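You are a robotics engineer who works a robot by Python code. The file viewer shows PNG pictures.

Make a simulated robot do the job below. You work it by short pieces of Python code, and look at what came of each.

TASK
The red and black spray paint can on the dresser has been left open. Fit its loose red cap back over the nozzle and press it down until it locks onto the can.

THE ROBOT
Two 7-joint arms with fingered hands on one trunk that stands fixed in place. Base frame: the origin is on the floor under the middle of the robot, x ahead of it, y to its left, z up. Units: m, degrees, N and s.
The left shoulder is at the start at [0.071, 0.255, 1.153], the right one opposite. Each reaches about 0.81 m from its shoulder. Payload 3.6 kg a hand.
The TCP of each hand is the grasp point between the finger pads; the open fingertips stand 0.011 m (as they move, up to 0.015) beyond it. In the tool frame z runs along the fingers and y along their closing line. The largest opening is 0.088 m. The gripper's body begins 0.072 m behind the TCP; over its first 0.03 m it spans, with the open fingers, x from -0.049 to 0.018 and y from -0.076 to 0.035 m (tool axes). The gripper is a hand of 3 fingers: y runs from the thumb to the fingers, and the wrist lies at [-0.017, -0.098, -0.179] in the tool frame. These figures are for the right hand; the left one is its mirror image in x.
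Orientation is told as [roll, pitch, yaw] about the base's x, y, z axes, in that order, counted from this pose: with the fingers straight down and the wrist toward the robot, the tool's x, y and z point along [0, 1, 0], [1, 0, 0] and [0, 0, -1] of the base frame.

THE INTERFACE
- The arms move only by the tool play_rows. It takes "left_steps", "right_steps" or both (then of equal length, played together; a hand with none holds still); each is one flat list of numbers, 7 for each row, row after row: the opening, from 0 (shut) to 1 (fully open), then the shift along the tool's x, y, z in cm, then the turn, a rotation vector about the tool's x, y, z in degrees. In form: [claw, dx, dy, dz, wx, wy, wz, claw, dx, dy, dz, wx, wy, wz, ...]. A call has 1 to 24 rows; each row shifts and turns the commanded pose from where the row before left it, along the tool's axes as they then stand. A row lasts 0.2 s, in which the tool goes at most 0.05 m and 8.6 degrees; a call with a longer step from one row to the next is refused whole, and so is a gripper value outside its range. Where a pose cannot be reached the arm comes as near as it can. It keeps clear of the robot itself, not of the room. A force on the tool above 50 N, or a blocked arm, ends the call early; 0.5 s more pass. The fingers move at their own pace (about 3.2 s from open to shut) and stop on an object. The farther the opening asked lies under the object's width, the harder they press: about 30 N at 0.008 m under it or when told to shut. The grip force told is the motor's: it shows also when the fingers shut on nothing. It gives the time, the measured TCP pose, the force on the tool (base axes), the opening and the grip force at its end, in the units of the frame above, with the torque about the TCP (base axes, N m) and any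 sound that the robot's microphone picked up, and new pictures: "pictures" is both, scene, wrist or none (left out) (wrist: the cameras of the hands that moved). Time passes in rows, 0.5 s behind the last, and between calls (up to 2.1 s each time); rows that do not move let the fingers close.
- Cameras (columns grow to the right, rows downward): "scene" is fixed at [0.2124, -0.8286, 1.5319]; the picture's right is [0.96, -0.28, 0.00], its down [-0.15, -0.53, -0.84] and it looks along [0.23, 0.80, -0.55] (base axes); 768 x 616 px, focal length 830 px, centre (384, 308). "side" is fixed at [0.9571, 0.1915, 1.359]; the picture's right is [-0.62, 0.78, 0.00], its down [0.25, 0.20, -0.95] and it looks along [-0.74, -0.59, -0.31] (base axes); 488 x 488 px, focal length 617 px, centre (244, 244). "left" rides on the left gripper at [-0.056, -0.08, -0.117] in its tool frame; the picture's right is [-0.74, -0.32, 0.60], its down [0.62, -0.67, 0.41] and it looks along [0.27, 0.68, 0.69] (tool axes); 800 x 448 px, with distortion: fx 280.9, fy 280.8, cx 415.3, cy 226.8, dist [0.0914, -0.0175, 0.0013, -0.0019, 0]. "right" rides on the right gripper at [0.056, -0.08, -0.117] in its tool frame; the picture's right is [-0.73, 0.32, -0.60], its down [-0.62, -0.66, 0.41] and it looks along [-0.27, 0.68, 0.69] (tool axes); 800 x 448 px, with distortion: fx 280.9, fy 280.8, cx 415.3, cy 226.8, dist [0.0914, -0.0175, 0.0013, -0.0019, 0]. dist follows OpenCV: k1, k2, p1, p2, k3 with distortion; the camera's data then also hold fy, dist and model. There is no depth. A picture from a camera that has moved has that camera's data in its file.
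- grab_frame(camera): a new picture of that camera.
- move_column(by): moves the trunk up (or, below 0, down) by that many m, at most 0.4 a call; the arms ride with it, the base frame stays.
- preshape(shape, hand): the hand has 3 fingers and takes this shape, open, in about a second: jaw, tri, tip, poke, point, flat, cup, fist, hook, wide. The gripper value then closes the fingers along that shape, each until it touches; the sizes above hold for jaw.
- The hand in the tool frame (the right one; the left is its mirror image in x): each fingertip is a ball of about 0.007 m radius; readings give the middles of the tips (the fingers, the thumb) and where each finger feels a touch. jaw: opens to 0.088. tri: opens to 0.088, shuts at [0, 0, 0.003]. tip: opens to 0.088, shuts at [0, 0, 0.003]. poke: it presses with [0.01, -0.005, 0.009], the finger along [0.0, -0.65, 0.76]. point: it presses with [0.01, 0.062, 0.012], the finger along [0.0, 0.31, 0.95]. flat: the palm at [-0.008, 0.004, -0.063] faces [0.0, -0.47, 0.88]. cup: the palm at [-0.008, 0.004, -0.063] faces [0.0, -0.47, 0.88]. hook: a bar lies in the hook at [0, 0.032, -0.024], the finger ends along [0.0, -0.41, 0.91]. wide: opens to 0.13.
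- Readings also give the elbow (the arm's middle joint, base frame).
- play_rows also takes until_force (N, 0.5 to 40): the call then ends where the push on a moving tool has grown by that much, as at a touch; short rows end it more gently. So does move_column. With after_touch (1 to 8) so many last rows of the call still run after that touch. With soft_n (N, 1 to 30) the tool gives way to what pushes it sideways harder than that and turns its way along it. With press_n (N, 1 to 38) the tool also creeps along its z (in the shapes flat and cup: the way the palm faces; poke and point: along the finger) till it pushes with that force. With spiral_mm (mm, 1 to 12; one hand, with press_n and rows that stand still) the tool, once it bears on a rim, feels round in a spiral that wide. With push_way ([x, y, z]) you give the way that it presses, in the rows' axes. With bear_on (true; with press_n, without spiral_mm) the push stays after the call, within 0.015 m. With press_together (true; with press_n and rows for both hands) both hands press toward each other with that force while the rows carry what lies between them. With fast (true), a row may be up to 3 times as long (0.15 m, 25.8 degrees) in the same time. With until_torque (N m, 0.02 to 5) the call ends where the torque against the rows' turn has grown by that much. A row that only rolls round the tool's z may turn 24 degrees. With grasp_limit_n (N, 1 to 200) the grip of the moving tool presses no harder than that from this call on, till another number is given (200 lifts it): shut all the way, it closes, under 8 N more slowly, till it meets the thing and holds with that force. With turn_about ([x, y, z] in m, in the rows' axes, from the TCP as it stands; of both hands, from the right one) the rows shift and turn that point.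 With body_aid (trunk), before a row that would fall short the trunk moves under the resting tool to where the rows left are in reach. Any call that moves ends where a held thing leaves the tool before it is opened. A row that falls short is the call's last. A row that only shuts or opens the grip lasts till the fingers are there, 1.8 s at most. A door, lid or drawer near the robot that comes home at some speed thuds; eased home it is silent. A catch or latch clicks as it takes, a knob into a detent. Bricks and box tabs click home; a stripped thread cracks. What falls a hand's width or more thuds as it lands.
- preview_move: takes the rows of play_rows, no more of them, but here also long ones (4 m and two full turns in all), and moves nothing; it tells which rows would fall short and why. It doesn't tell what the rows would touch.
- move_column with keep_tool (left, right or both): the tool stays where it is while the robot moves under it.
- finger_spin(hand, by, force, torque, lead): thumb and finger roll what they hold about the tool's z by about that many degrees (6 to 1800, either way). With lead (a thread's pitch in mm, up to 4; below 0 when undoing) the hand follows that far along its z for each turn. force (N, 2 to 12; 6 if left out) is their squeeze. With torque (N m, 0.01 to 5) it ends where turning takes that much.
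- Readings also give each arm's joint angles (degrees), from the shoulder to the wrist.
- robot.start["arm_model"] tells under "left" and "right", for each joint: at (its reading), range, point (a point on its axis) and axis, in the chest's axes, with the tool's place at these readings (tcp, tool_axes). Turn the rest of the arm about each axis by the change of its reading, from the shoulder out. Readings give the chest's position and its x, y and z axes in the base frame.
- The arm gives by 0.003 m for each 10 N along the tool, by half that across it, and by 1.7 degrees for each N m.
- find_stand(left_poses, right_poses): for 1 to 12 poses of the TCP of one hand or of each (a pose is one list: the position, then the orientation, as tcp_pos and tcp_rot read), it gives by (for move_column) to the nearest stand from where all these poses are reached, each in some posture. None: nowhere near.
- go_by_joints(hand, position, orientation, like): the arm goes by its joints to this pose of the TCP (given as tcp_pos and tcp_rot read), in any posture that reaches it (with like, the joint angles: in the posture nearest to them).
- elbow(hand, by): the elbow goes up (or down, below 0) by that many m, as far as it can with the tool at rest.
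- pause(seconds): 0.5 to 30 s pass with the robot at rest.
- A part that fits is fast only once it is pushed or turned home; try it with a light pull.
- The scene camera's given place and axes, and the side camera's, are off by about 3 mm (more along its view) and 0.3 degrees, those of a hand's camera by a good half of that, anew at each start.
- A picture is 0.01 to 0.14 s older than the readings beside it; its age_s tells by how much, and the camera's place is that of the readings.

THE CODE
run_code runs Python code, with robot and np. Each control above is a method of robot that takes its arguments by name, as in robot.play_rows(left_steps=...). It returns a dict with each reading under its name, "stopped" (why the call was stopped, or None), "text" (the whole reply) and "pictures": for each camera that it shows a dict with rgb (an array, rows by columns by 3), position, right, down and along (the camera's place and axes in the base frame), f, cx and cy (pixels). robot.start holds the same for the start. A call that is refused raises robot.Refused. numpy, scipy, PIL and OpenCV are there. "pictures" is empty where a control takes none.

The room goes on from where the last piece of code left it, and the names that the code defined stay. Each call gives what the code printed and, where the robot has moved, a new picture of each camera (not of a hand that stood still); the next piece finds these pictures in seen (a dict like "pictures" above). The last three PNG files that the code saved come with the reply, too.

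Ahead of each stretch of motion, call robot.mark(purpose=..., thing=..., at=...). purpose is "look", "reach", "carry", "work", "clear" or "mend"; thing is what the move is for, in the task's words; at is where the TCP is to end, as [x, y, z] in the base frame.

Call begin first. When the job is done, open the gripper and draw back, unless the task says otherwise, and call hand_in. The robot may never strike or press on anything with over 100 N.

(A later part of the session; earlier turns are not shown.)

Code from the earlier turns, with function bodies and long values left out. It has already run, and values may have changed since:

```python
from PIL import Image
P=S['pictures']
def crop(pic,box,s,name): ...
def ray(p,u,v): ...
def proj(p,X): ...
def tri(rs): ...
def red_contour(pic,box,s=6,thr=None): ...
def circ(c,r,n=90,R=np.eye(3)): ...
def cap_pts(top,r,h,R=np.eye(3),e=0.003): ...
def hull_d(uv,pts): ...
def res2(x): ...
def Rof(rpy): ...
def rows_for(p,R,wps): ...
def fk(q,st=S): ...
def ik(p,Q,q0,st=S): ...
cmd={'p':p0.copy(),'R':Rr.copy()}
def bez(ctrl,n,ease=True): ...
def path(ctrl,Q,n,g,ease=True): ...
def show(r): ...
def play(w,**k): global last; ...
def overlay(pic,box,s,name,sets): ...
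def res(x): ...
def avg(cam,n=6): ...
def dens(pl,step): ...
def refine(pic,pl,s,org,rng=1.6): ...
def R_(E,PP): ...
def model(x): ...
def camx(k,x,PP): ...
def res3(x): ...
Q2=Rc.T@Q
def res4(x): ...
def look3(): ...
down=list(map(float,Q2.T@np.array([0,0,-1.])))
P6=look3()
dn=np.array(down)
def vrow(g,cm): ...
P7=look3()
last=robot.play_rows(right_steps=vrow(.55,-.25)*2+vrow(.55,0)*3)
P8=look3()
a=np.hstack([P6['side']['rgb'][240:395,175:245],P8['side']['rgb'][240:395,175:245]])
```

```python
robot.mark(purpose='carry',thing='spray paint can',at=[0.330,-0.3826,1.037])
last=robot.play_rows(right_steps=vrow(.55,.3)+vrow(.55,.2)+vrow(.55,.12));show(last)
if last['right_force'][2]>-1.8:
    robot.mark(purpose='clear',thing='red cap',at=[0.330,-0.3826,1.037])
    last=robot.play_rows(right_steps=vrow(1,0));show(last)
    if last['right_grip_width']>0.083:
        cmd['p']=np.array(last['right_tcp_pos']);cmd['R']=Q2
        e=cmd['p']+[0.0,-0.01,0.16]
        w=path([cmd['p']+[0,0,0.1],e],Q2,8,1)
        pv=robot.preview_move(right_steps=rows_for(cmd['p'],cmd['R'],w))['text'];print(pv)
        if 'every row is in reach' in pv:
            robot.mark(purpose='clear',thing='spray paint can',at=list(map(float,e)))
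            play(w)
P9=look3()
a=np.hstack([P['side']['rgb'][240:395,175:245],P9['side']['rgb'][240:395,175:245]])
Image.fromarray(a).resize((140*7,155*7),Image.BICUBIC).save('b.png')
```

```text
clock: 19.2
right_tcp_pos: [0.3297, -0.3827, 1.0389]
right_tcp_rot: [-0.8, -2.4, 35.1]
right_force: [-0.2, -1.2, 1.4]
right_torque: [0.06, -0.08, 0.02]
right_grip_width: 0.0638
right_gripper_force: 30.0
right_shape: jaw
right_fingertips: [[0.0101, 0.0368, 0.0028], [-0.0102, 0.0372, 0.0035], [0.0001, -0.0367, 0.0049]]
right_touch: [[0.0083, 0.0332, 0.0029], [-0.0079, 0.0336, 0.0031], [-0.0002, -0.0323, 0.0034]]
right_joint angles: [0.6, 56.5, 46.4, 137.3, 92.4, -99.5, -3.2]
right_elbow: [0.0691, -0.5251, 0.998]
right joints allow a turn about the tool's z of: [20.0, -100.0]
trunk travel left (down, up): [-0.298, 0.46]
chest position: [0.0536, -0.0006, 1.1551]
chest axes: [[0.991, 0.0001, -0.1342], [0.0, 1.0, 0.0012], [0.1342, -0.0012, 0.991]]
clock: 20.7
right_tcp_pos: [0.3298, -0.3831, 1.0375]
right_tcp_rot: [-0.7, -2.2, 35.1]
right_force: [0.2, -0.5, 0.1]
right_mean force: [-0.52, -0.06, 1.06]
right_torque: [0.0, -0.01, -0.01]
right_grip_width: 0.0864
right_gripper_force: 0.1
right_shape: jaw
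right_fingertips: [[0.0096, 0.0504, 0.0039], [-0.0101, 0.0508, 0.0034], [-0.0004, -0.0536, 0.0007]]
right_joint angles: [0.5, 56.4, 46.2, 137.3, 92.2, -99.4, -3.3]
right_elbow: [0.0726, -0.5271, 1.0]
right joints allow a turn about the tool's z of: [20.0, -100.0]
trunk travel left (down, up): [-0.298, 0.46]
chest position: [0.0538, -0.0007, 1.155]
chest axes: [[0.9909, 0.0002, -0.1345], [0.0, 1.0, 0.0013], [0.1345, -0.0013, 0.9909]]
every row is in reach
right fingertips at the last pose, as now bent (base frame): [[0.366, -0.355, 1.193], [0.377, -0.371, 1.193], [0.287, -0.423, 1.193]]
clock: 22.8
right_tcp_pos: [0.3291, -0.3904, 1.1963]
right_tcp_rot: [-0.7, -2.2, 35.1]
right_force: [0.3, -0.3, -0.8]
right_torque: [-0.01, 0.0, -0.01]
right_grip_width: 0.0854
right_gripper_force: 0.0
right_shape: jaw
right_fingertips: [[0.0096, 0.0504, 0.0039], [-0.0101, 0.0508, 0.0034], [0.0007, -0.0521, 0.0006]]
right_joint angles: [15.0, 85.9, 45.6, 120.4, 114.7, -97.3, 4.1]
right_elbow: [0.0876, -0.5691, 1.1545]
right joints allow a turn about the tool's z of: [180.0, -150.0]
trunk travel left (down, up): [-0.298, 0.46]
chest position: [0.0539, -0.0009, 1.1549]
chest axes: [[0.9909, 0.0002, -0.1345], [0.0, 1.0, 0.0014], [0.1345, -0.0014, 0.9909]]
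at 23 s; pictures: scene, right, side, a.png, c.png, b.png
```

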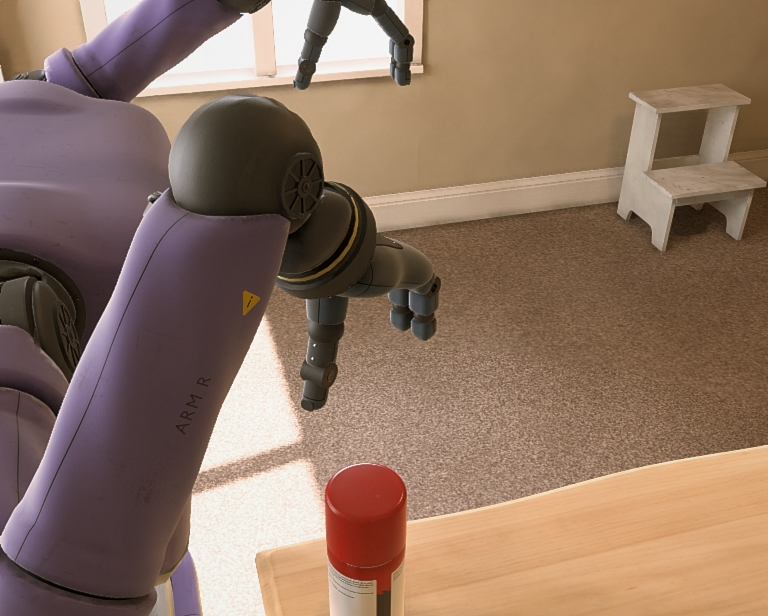

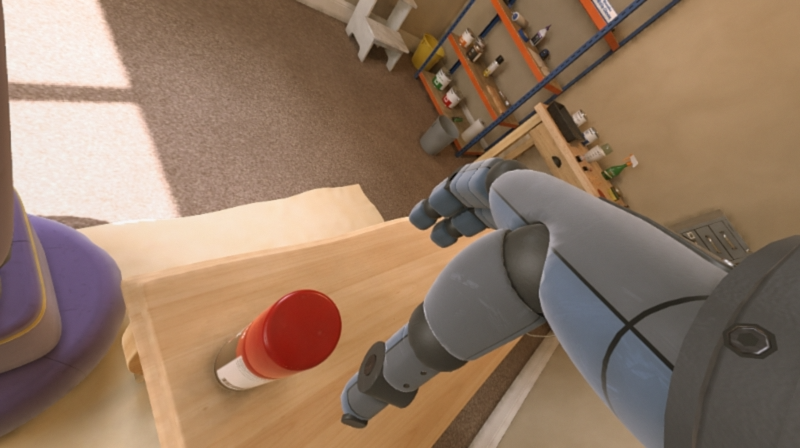

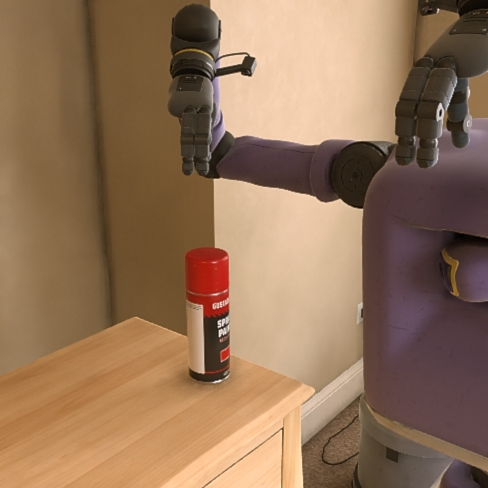

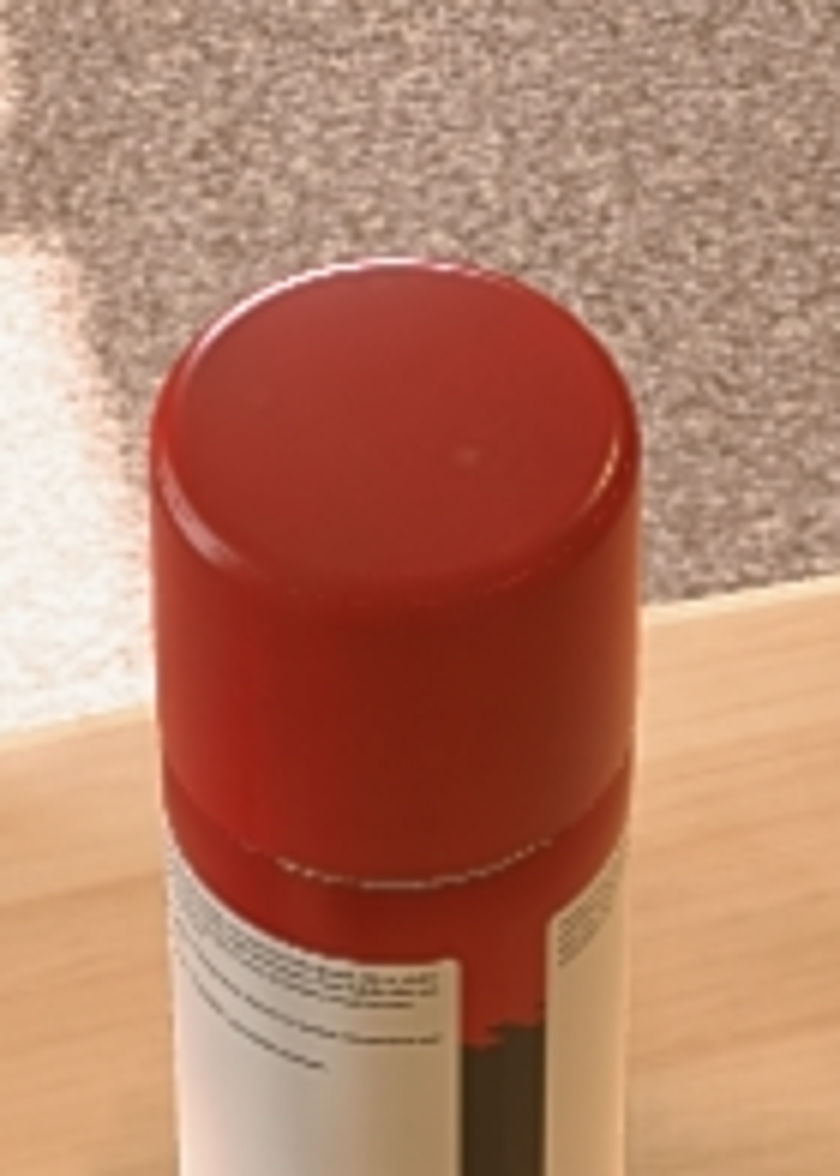

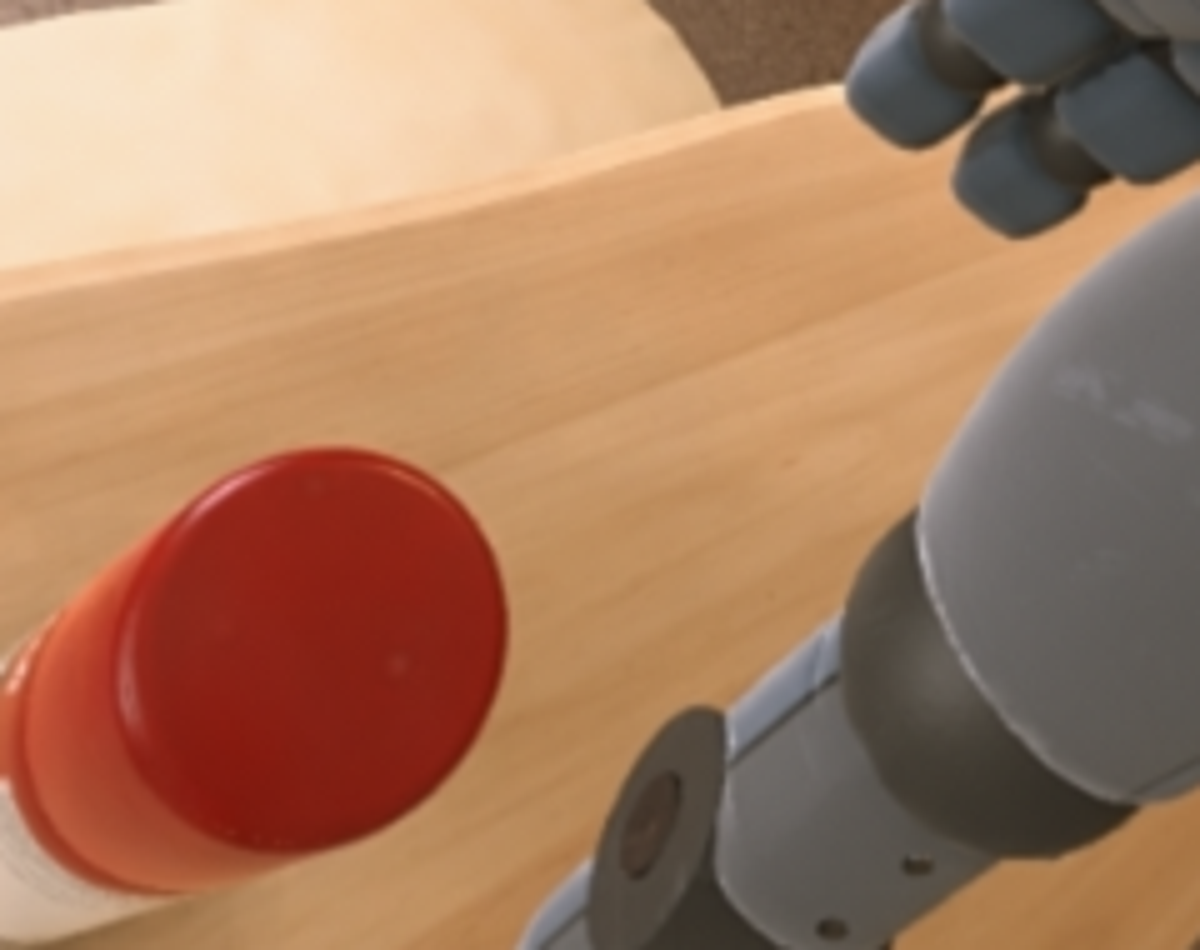

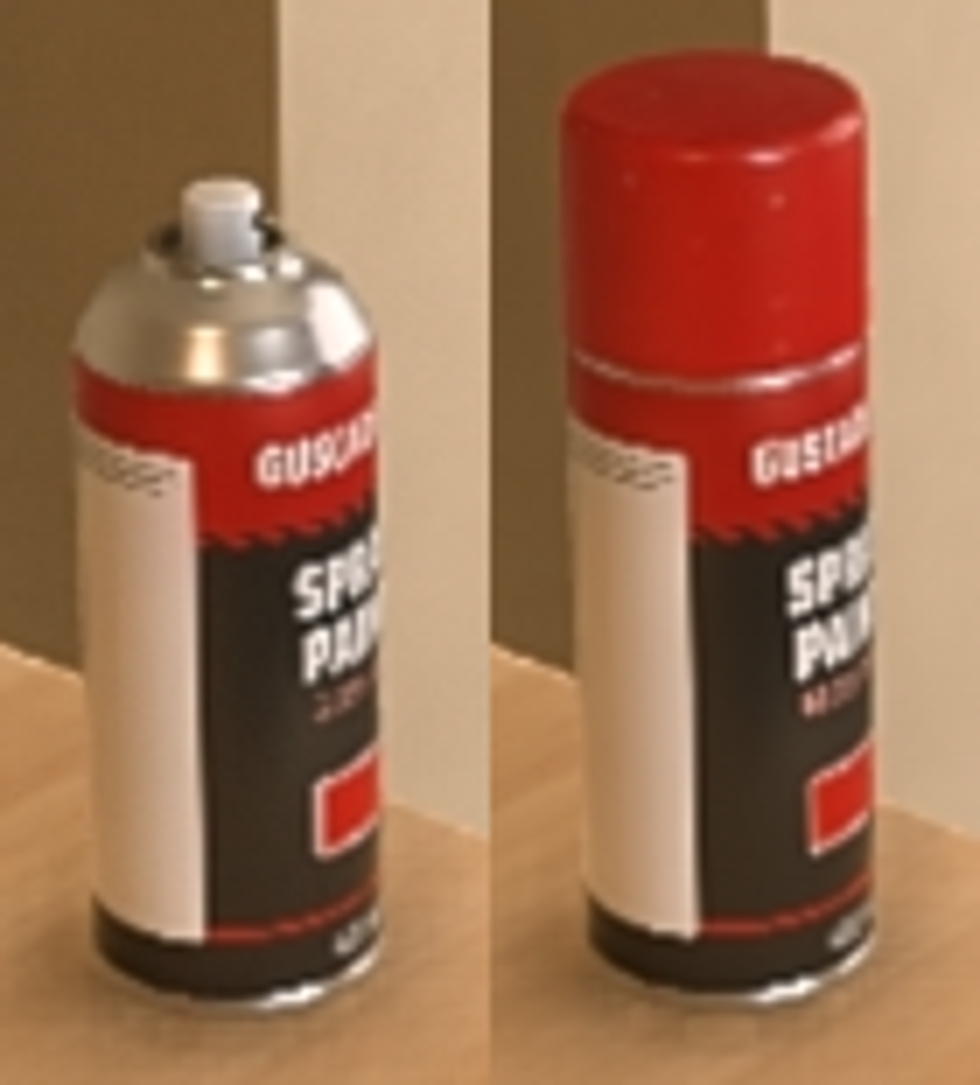

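Request:
hand_in()

```text
Handed in.
```

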